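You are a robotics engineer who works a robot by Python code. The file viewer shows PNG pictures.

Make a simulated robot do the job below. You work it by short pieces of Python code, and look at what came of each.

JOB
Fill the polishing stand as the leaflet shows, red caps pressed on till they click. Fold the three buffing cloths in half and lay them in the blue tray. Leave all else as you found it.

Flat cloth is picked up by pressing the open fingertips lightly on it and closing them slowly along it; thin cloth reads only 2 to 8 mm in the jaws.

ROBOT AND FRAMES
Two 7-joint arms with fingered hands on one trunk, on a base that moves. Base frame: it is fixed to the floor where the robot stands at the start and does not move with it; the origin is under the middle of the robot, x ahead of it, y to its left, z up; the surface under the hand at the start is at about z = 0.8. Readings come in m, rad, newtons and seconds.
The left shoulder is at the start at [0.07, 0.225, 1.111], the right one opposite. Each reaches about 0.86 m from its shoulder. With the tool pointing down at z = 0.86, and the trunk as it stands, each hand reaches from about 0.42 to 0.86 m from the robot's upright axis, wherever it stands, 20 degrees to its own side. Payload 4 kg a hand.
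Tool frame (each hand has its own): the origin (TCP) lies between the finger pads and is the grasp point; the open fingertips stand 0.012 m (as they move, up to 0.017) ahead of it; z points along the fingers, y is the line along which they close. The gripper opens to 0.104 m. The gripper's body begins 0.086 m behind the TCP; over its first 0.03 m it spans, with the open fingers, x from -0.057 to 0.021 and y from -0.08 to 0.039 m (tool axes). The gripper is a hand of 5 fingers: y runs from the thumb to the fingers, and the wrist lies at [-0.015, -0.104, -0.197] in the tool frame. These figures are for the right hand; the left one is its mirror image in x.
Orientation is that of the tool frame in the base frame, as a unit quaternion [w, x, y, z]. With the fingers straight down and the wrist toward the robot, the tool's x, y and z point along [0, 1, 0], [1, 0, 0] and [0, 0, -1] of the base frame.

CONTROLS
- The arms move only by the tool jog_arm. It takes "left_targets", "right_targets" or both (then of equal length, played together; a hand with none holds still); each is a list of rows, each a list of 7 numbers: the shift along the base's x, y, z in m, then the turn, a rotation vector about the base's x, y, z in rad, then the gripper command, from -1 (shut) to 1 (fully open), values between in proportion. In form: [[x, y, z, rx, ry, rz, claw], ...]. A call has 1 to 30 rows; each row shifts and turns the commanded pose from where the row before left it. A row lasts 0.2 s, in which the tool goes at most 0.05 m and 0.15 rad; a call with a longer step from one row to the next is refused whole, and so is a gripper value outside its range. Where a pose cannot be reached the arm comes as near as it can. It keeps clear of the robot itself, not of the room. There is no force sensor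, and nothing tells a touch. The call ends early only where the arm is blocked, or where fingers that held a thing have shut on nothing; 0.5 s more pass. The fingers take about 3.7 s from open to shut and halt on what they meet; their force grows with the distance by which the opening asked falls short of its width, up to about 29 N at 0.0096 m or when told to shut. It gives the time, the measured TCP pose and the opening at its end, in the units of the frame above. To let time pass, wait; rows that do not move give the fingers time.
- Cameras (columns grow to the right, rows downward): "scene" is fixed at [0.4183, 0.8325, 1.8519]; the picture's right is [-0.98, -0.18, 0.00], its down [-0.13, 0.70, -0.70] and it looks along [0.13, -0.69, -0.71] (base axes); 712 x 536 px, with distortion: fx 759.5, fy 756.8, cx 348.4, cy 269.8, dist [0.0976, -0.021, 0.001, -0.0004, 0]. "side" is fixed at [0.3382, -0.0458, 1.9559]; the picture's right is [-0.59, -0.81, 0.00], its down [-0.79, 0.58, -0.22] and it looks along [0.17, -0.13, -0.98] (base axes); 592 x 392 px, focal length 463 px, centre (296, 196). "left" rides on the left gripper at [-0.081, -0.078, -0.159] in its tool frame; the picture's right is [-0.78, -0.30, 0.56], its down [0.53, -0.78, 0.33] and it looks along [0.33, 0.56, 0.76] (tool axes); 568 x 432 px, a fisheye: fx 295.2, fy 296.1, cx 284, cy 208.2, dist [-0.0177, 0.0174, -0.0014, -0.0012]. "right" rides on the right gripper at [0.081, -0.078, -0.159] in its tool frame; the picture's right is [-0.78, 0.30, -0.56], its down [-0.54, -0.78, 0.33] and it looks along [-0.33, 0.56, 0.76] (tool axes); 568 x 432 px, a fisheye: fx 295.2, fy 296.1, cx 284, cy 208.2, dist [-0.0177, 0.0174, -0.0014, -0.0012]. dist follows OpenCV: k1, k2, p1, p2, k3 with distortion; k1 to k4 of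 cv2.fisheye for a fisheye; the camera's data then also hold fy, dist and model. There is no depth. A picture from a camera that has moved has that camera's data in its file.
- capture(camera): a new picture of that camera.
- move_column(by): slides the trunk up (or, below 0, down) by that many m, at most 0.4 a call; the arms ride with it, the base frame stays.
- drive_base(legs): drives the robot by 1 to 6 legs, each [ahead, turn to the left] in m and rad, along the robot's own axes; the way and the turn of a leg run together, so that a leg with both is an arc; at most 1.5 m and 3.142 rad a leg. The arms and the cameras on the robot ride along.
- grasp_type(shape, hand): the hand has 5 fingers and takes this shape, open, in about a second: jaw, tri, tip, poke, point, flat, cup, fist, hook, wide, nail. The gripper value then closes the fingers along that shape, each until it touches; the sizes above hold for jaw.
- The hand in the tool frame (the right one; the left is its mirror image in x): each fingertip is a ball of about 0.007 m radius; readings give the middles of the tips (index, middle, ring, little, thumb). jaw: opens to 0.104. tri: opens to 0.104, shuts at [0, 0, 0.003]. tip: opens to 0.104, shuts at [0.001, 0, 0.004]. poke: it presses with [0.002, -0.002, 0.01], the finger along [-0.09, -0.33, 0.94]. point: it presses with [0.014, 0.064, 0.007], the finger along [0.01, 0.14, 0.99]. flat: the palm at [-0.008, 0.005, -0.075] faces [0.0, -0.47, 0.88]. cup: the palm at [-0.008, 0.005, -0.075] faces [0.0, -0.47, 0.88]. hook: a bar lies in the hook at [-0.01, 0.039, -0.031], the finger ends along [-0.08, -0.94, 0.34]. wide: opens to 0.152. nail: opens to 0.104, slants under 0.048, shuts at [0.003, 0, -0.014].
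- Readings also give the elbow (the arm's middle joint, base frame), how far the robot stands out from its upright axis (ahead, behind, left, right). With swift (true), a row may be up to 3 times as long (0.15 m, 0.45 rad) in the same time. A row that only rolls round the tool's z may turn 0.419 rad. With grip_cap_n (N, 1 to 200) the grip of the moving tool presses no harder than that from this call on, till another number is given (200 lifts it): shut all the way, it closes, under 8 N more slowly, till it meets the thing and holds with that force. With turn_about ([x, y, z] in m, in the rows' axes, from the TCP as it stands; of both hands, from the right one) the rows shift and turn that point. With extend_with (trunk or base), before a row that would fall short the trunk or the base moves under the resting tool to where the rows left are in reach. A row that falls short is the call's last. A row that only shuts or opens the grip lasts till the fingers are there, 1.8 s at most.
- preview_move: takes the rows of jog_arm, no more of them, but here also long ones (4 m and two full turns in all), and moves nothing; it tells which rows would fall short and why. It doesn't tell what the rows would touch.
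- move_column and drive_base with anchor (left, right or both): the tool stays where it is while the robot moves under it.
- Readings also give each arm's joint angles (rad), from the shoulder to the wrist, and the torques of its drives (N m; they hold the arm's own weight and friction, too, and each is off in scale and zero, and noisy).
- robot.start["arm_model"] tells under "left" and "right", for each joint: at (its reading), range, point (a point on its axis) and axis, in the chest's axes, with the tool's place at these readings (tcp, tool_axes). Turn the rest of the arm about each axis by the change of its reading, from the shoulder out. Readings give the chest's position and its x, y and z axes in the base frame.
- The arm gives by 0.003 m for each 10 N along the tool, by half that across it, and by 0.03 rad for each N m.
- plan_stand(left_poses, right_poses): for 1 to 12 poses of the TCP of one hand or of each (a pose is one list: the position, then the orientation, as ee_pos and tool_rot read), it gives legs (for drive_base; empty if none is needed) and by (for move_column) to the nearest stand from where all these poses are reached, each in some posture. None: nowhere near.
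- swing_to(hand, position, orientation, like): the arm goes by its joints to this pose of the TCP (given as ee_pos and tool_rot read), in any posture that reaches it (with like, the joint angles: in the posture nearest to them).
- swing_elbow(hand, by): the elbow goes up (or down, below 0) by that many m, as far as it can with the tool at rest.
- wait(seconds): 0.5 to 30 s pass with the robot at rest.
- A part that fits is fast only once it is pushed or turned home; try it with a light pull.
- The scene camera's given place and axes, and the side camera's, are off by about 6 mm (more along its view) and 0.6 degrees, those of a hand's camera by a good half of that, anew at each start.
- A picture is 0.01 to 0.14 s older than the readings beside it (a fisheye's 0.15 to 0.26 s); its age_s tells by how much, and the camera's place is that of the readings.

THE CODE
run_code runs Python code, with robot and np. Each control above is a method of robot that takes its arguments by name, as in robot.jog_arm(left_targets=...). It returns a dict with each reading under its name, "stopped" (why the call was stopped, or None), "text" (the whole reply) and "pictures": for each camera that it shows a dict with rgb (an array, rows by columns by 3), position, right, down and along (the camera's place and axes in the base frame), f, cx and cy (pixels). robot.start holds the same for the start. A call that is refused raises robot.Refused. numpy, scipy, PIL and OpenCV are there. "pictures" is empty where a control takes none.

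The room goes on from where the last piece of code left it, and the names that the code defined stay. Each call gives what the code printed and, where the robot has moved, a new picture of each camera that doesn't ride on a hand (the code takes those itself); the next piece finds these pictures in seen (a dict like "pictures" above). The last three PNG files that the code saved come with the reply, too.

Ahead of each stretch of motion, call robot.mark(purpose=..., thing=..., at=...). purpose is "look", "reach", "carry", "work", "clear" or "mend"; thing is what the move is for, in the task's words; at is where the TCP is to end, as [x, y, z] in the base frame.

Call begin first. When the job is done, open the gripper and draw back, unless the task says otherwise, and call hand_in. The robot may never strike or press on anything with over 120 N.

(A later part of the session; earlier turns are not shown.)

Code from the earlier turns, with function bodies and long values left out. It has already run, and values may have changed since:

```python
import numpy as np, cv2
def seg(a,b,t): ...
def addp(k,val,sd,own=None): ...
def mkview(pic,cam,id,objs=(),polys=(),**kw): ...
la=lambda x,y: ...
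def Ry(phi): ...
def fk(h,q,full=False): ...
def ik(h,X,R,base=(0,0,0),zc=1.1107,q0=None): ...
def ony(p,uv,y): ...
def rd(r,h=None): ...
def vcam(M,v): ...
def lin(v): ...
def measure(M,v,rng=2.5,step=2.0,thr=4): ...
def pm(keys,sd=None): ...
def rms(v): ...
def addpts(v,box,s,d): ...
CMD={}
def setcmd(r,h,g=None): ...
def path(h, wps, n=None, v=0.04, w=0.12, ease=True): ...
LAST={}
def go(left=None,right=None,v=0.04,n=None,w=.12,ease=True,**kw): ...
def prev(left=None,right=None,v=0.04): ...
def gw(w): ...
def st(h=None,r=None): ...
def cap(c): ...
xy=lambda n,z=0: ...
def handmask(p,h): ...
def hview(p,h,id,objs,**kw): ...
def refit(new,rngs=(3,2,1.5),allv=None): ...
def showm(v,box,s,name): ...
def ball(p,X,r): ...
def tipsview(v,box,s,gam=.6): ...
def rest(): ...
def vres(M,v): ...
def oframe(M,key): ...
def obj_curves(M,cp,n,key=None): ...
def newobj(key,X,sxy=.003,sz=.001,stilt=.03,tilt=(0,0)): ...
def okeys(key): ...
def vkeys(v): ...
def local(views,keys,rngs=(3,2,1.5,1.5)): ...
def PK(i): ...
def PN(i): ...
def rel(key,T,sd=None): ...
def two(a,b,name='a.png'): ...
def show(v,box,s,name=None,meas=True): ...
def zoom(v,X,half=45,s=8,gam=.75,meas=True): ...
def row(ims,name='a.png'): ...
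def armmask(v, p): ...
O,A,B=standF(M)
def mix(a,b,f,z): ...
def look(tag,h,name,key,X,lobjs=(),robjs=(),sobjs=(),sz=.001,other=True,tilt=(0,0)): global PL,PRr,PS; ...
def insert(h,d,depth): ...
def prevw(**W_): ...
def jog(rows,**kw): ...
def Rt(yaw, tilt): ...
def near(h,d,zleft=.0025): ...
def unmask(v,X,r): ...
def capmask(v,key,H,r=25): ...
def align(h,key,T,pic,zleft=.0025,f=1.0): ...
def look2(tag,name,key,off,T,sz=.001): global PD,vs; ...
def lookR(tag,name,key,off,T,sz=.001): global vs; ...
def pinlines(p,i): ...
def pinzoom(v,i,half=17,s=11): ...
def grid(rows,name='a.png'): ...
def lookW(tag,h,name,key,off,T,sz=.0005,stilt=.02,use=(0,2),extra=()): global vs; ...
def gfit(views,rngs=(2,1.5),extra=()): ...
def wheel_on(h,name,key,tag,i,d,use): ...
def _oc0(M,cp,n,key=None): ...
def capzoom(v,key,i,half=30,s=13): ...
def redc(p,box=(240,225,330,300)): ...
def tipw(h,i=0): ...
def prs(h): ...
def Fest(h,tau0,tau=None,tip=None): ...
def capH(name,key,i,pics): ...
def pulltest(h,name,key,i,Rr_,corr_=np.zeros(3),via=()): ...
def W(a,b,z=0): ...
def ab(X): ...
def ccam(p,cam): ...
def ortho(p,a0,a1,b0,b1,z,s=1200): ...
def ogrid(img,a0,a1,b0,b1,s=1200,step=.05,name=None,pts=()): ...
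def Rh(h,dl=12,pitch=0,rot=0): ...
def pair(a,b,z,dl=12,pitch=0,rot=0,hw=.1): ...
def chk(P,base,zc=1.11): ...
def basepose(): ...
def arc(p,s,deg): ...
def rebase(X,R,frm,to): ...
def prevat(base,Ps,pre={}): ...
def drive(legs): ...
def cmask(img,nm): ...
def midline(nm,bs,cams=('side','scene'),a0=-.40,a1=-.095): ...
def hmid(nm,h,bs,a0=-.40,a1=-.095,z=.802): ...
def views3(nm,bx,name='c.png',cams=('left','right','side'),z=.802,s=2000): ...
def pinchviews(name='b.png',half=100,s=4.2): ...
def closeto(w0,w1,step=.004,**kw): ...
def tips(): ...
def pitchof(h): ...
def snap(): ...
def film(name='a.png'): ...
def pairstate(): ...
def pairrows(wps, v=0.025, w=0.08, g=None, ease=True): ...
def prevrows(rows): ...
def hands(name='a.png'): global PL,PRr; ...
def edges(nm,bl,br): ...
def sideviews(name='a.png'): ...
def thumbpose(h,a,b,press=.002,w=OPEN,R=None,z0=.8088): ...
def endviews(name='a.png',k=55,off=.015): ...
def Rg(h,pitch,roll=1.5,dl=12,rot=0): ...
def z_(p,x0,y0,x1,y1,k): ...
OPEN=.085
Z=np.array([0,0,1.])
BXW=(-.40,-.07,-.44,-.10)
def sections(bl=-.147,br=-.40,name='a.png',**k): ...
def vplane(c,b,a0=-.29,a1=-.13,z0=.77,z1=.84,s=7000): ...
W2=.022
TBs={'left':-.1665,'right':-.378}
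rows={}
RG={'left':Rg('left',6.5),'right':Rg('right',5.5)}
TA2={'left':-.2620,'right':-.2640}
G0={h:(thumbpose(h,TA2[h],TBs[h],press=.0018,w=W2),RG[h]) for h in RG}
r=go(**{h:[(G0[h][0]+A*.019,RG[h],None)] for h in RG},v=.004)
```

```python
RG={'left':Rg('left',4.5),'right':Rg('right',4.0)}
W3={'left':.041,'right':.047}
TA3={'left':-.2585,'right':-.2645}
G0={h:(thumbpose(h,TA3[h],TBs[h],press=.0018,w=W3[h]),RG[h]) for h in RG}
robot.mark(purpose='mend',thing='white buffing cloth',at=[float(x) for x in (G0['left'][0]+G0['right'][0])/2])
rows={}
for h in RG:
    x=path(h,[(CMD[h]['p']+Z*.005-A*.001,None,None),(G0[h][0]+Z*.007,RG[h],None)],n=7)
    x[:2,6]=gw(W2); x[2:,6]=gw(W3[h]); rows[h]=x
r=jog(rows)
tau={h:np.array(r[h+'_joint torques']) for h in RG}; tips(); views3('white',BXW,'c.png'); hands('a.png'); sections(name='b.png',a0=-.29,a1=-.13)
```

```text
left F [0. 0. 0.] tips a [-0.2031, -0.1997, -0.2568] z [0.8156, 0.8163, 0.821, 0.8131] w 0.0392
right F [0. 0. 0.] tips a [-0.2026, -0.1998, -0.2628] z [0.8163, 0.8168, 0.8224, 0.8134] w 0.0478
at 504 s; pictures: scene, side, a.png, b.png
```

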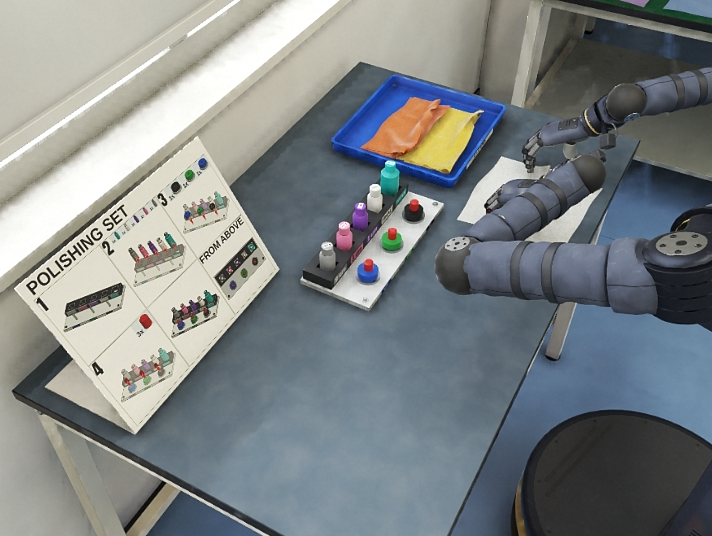

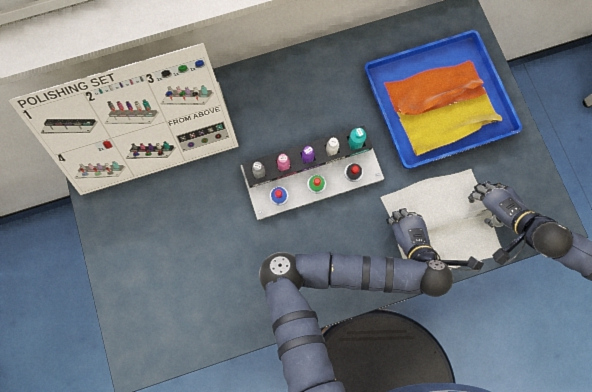

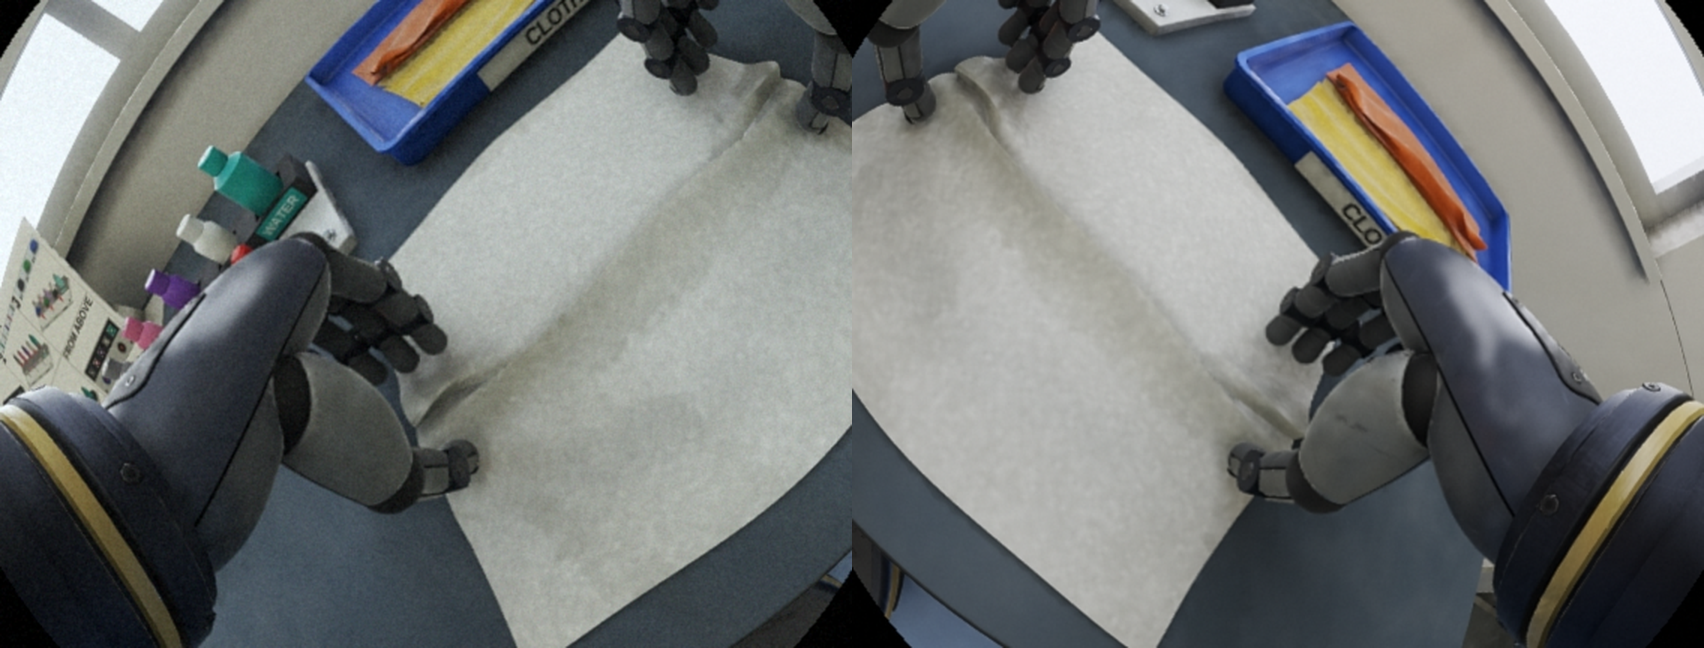

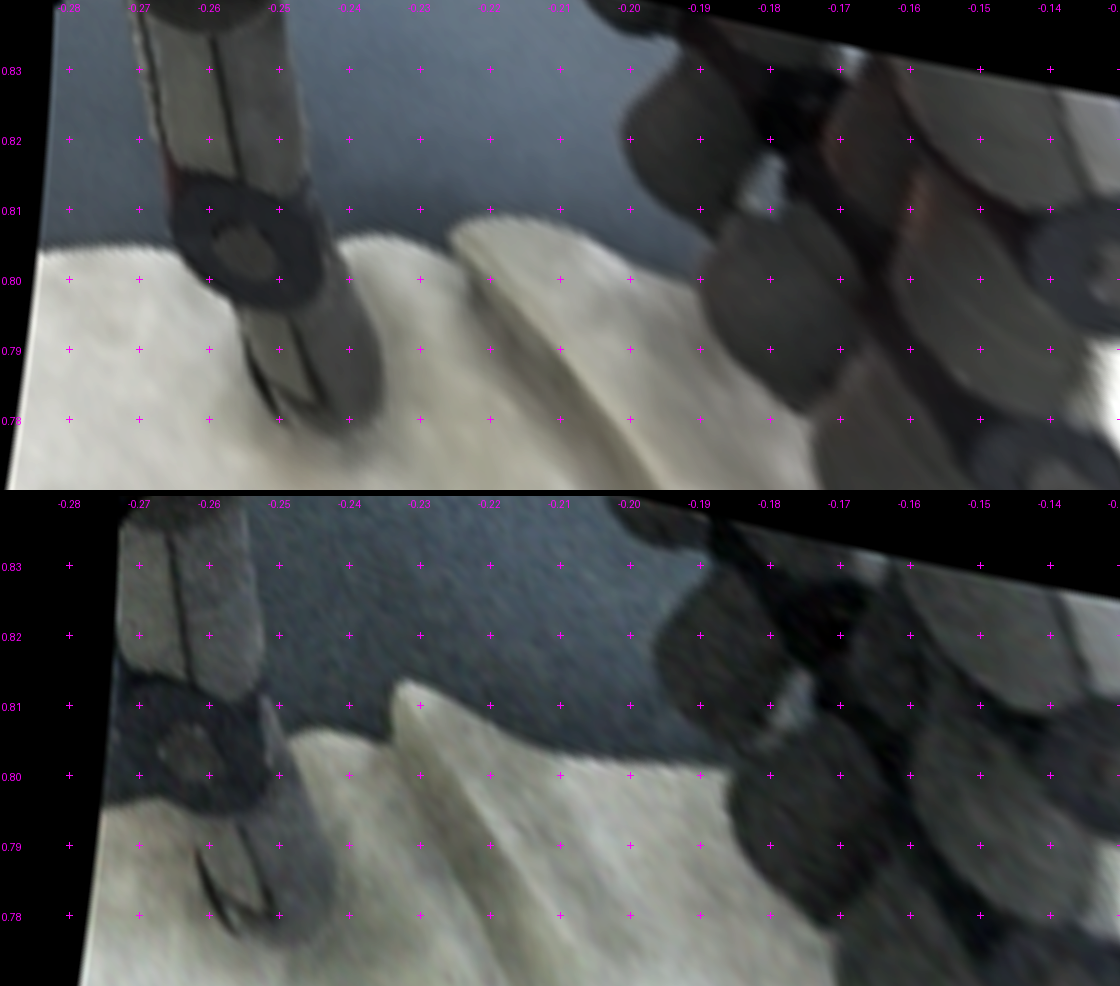

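View /workdir/runs/start0/c.png

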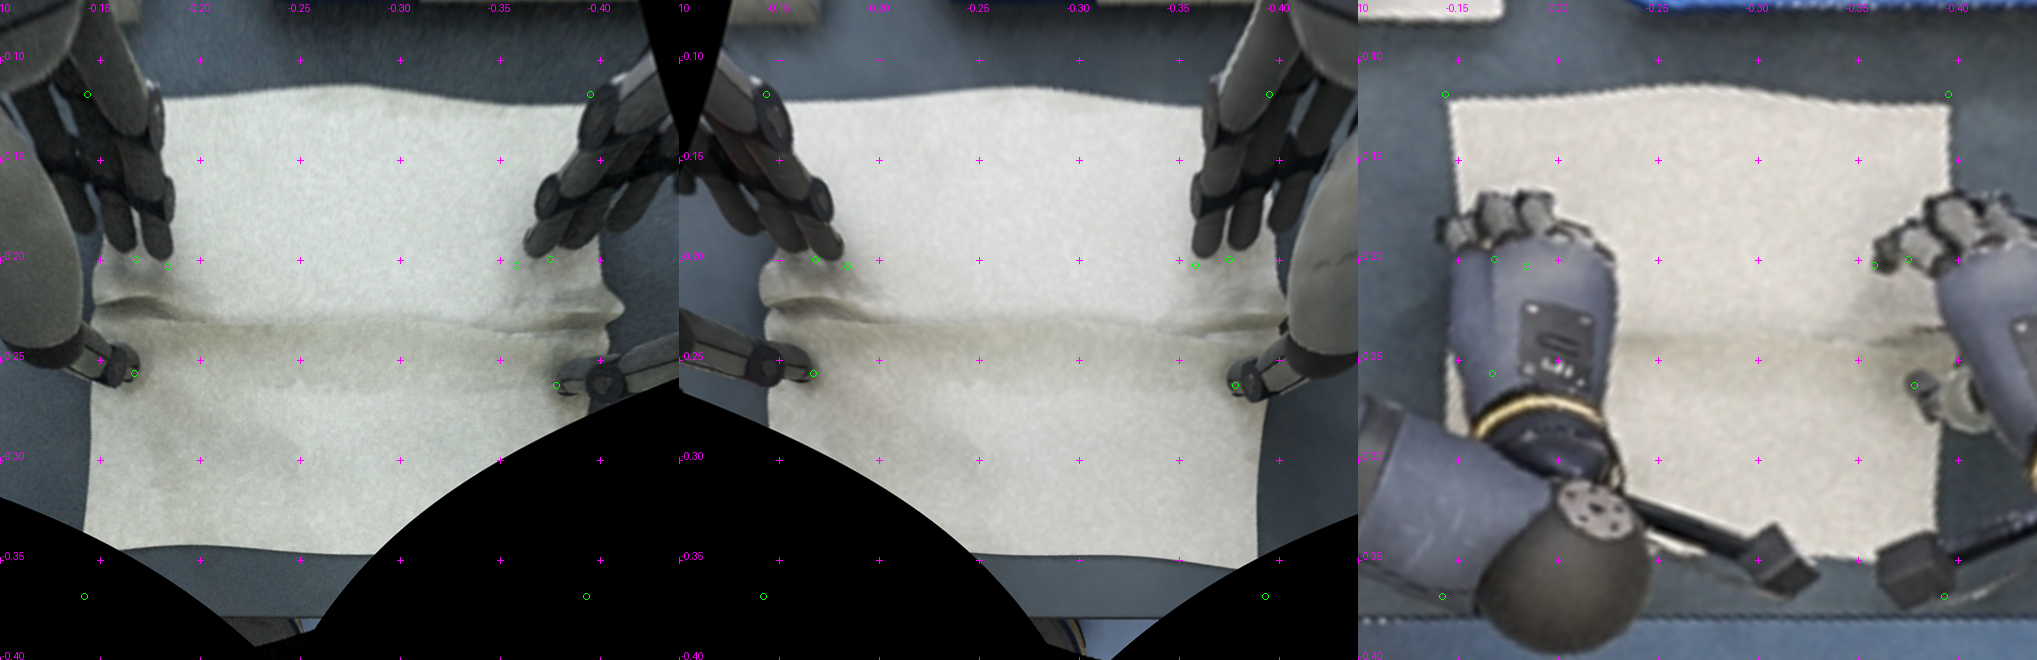

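```python
robot.mark(purpose='work',thing='white buffing cloth',at=[float(x) for x in (G0['left'][0]+G0['right'][0])/2+A*.008])
r=go(**{h:[(G0[h][0],RG[h],None)] for h in RG},v=.004)
tips()
W4={'left':.029,'right':.034}
G1={h:(thumbpose(h,TA3[h]+.015,TBs[h],press=.0018,w=W4[h]),RG[h]) for h in RG}
rows={}
for h in RG:
    x=path(h,[(G1[h][0],RG[h],None)],n=5); x[:,6]=gw(W4[h]); rows[h]=x
try: r=jog(rows)
except RuntimeError as e: print(e)
tips(); views3('white',BXW,'c.png'); hands('a.png'); sections(name='b.png',a0=-.29,a1=-.13)
```

```text
left F [-0.7  0.9  3.2] tips a [-0.2034, -0.2, -0.257] z [0.8119, 0.8126, 0.8173, 0.8092] w 0.0394
right F [-2.2 -1.3  6.8] tips a [-0.2029, -0.2001, -0.2639] z [0.8117, 0.8123, 0.8178, 0.8094] w 0.0478
left F [ 0.4  0.3 -0.1] tips a [-0.2064, -0.2022, -0.2277] z [0.8089, 0.8104, 0.813, 0.8098] w 0.0186
right F [3.2 1.7 1.4] tips a [-0.2012, -0.1979, -0.2392] z [0.8097, 0.8102, 0.815, 0.8098] w 0.0302
at 507 s; pictures: scene, side, a.png, b.png
```

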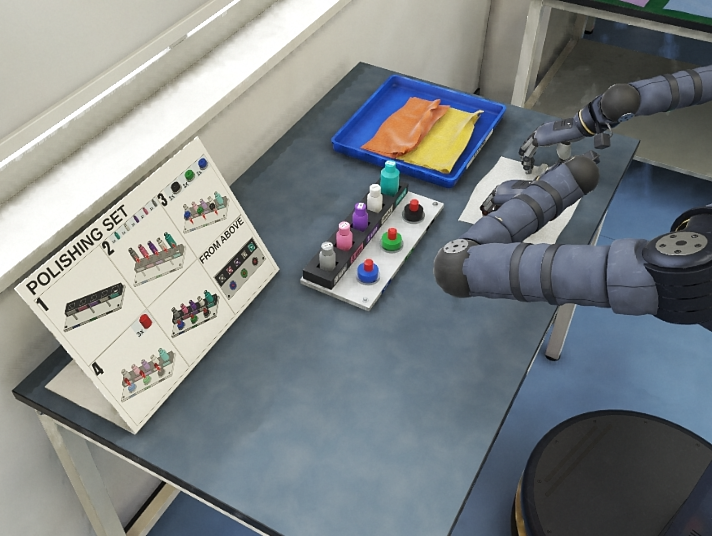

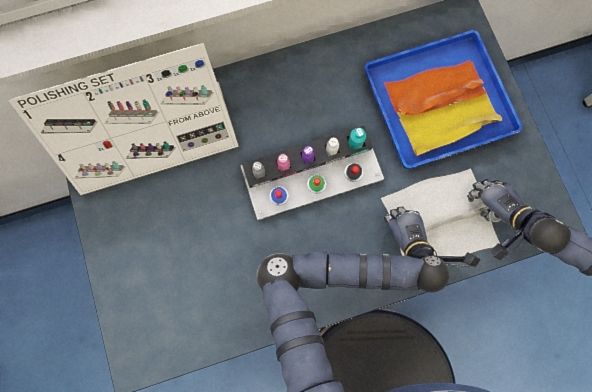

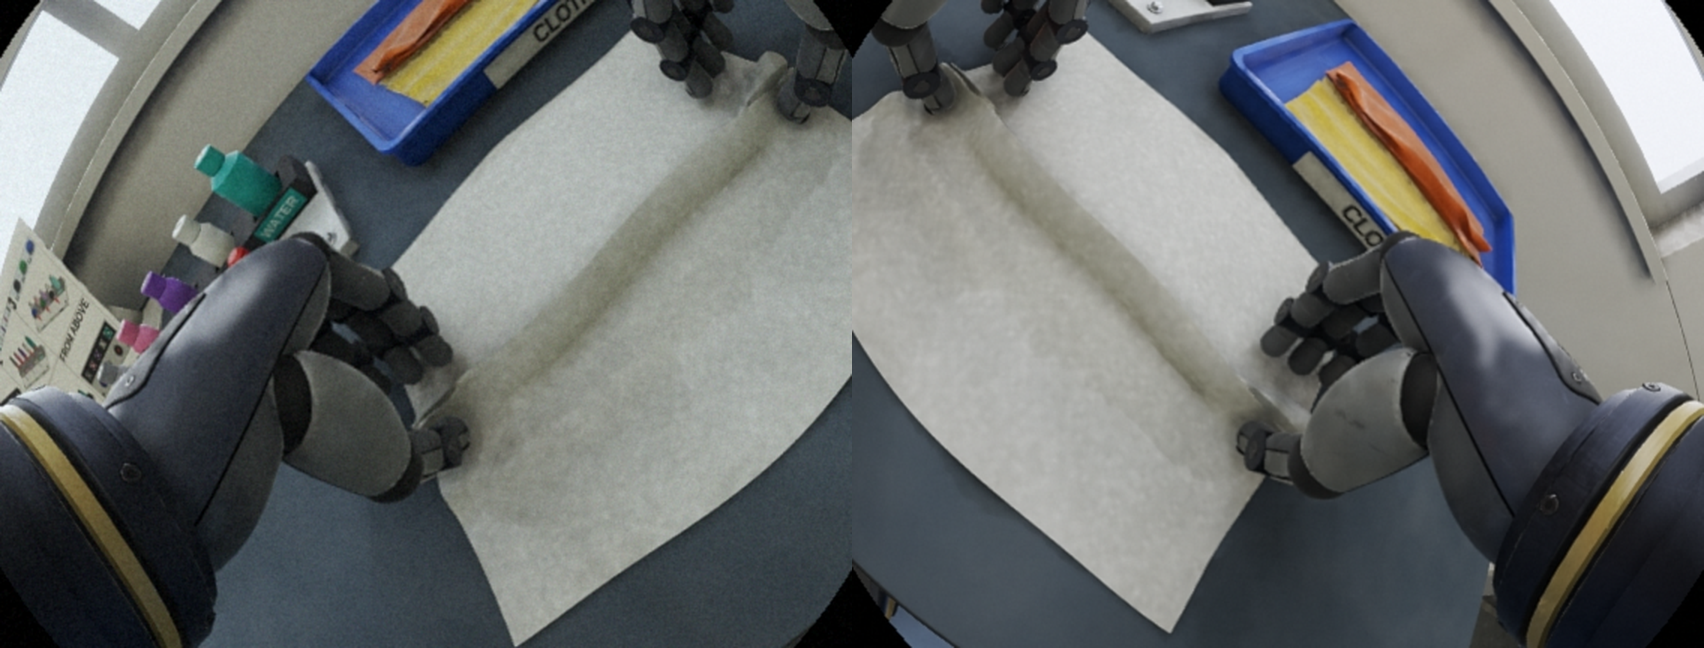

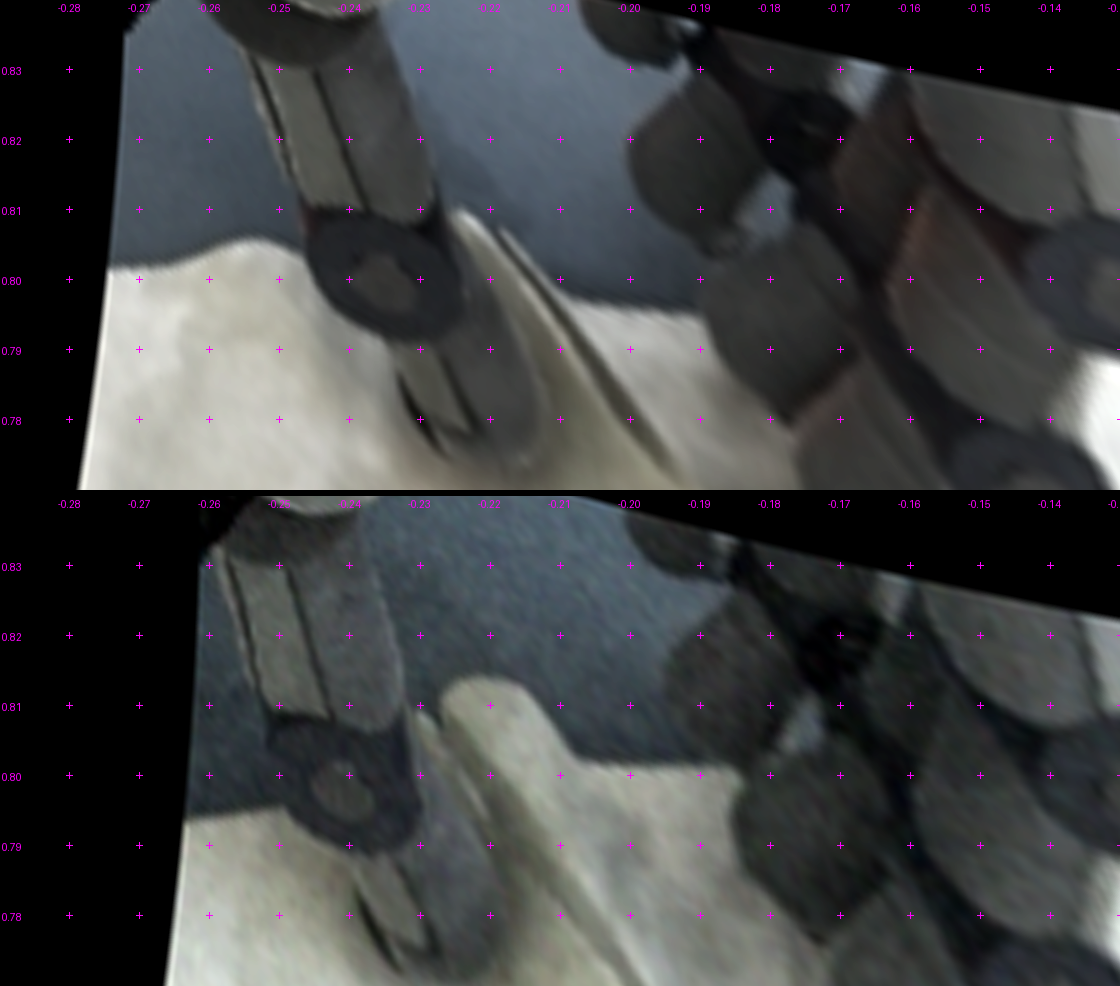

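View /workdir/runs/start0/c.png

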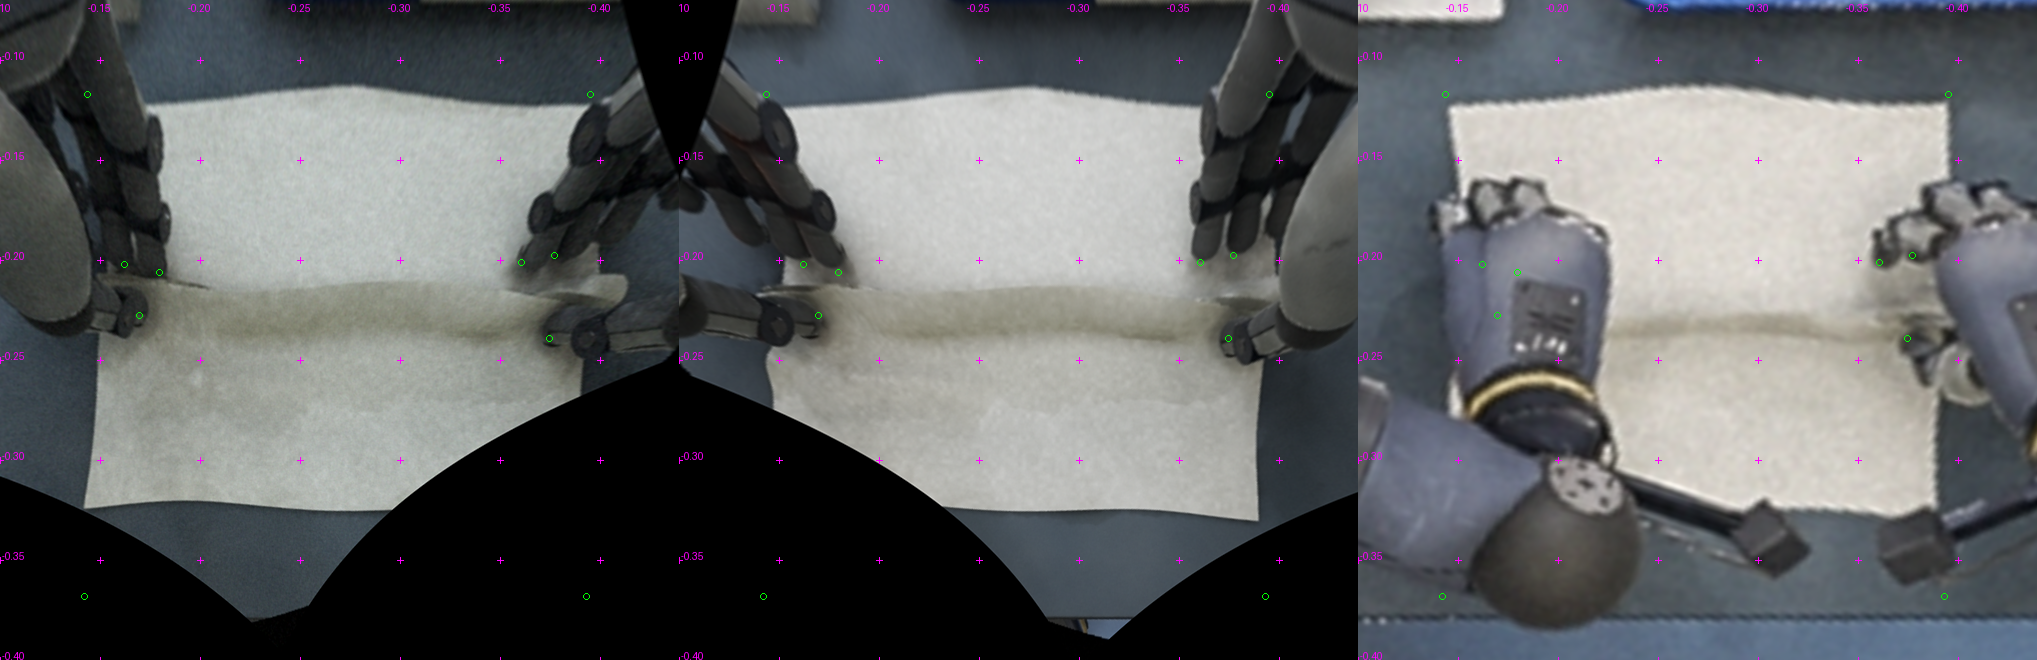

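```python
rows={h:np.array([[0,0,0,0,0,0,-1.]]) for h in RG}
try: r=jog(rows,grip_cap_n=12)
except RuntimeError as e: print(e)
print({h:CMD[h]['g'] for h in RG}); st()
tips(); views3('white',BXW,'c.png'); pinchviews('a.png'); sections(name='b.png',a0=-.29,a1=-.13)
```

```text
{'left': -1.0, 'right': -1.0}
left [ 0.3061 -0.3648  0.8145] err mm [-1.2  0.2  3.1] yaw -30.4 roterr [ 0.001  0.006 -0.003] w 0.0 q [ 1.14  0.34 -1.51  2.02  0.46 -1.78  1.6 ] el [0.391, -0.049, 0.981]
right [ 0.241  -0.5546  0.8137] err mm [0.  0.4 2.4] yaw -6.2 roterr [0.005 0.001 0.001] w 0.0 q [ 1.16  1.03 -1.44  2.02  0.84 -0.89  0.67] el [-0.167, -0.649, 1.04]
t 509.0 stopped None chest z 1.1117
left F [-3.  -0.9  3.3] tips a [-0.2208, -0.2195, -0.2337] z [0.8108, 0.8098, 0.8151, 0.8102] w 0.0
right F [-2.9 -1.7  5.3] tips a [-0.2265, -0.2215, -0.2392] z [0.811, 0.8098, 0.8152, 0.8096] w 0.0
at 509 s; pictures: scene, side, a.png, b.png
```

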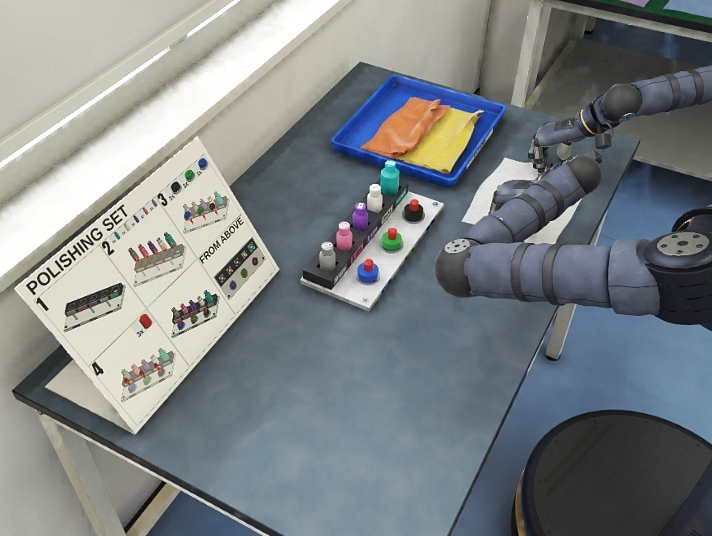

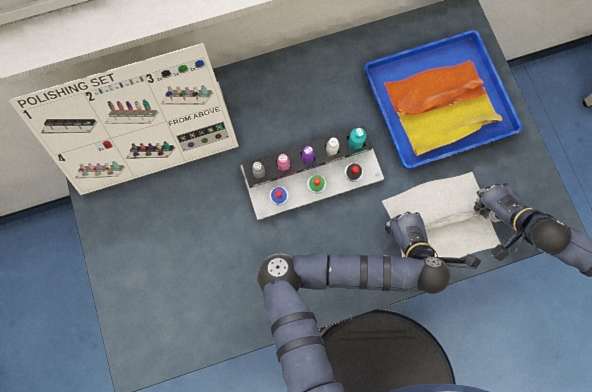

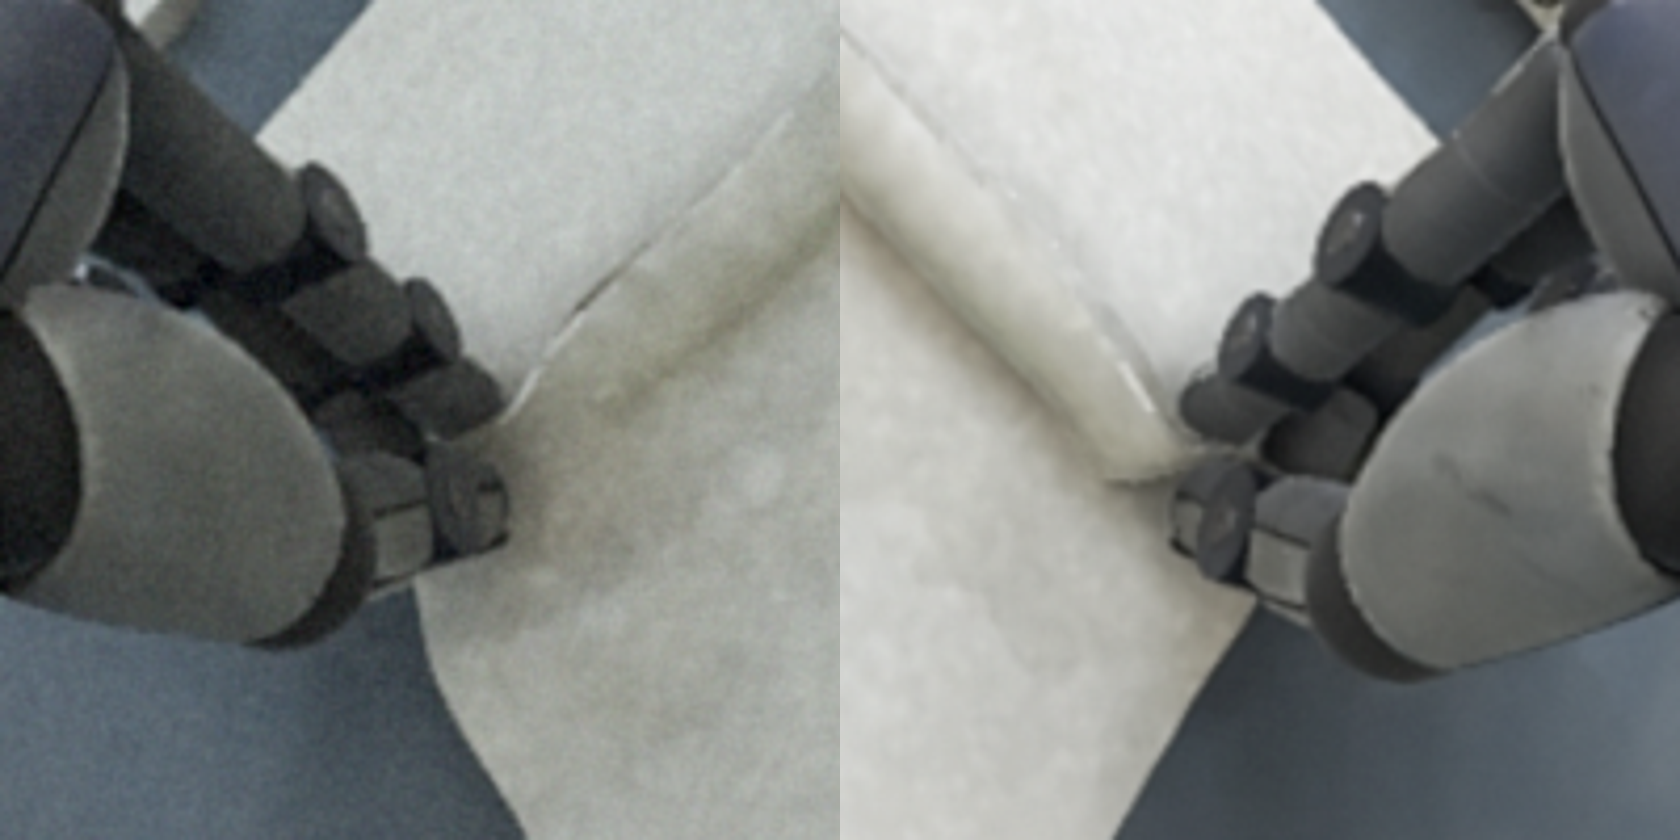

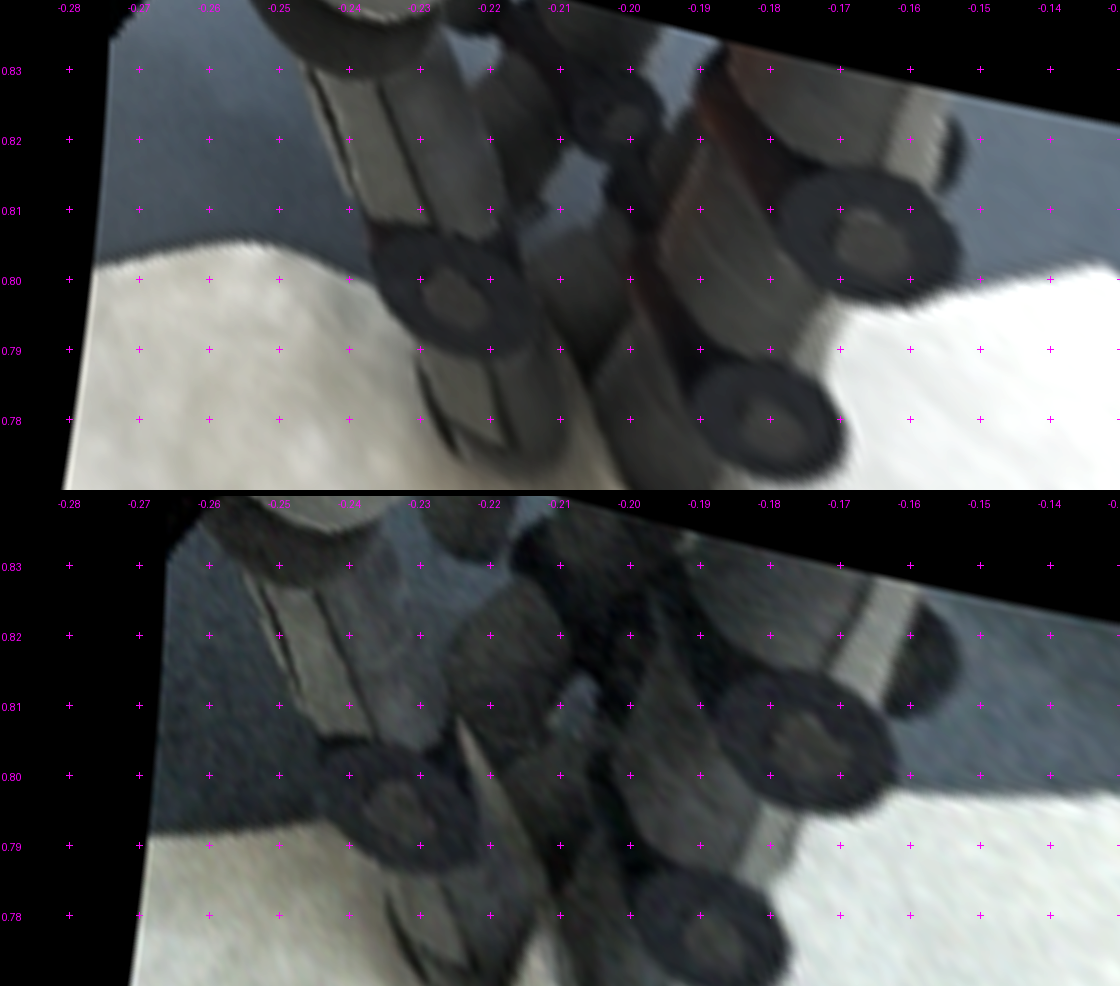

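View /workdir/runs/start0/c.png

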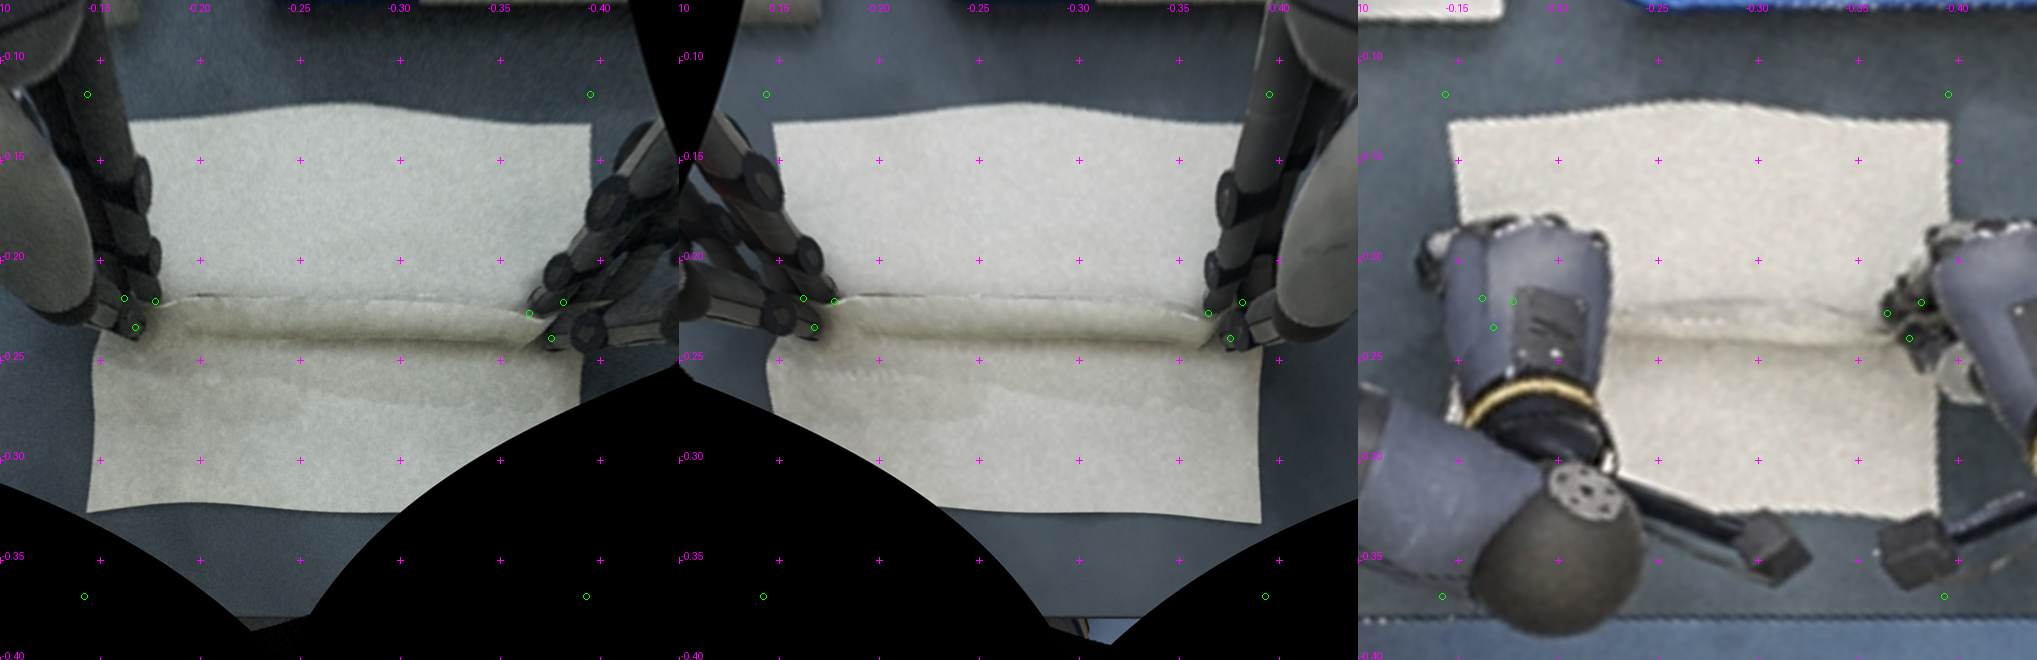

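```python
robot.mark(purpose='work',thing='white buffing cloth',at=[float(x) for x in W(-.228,-.272,.95)])
try: r=go(**{h:[(CMD[h]['p']+Z*.033,None,-1)] for h in RG},v=.004,grip_cap_n=14)
except RuntimeError as e: print(e)
print(pairstate(),LAST['left_width'],LAST['right_width']); views3('white',BXW,'c.png'); pinchviews('a.png'); hands('b.png')
```

```text
[-0.2231 -0.272   0.8443 -1.0029  4.5612  0.1007] 0.0 0.0
at 512 s; pictures: scene, side, a.png, b.png
```

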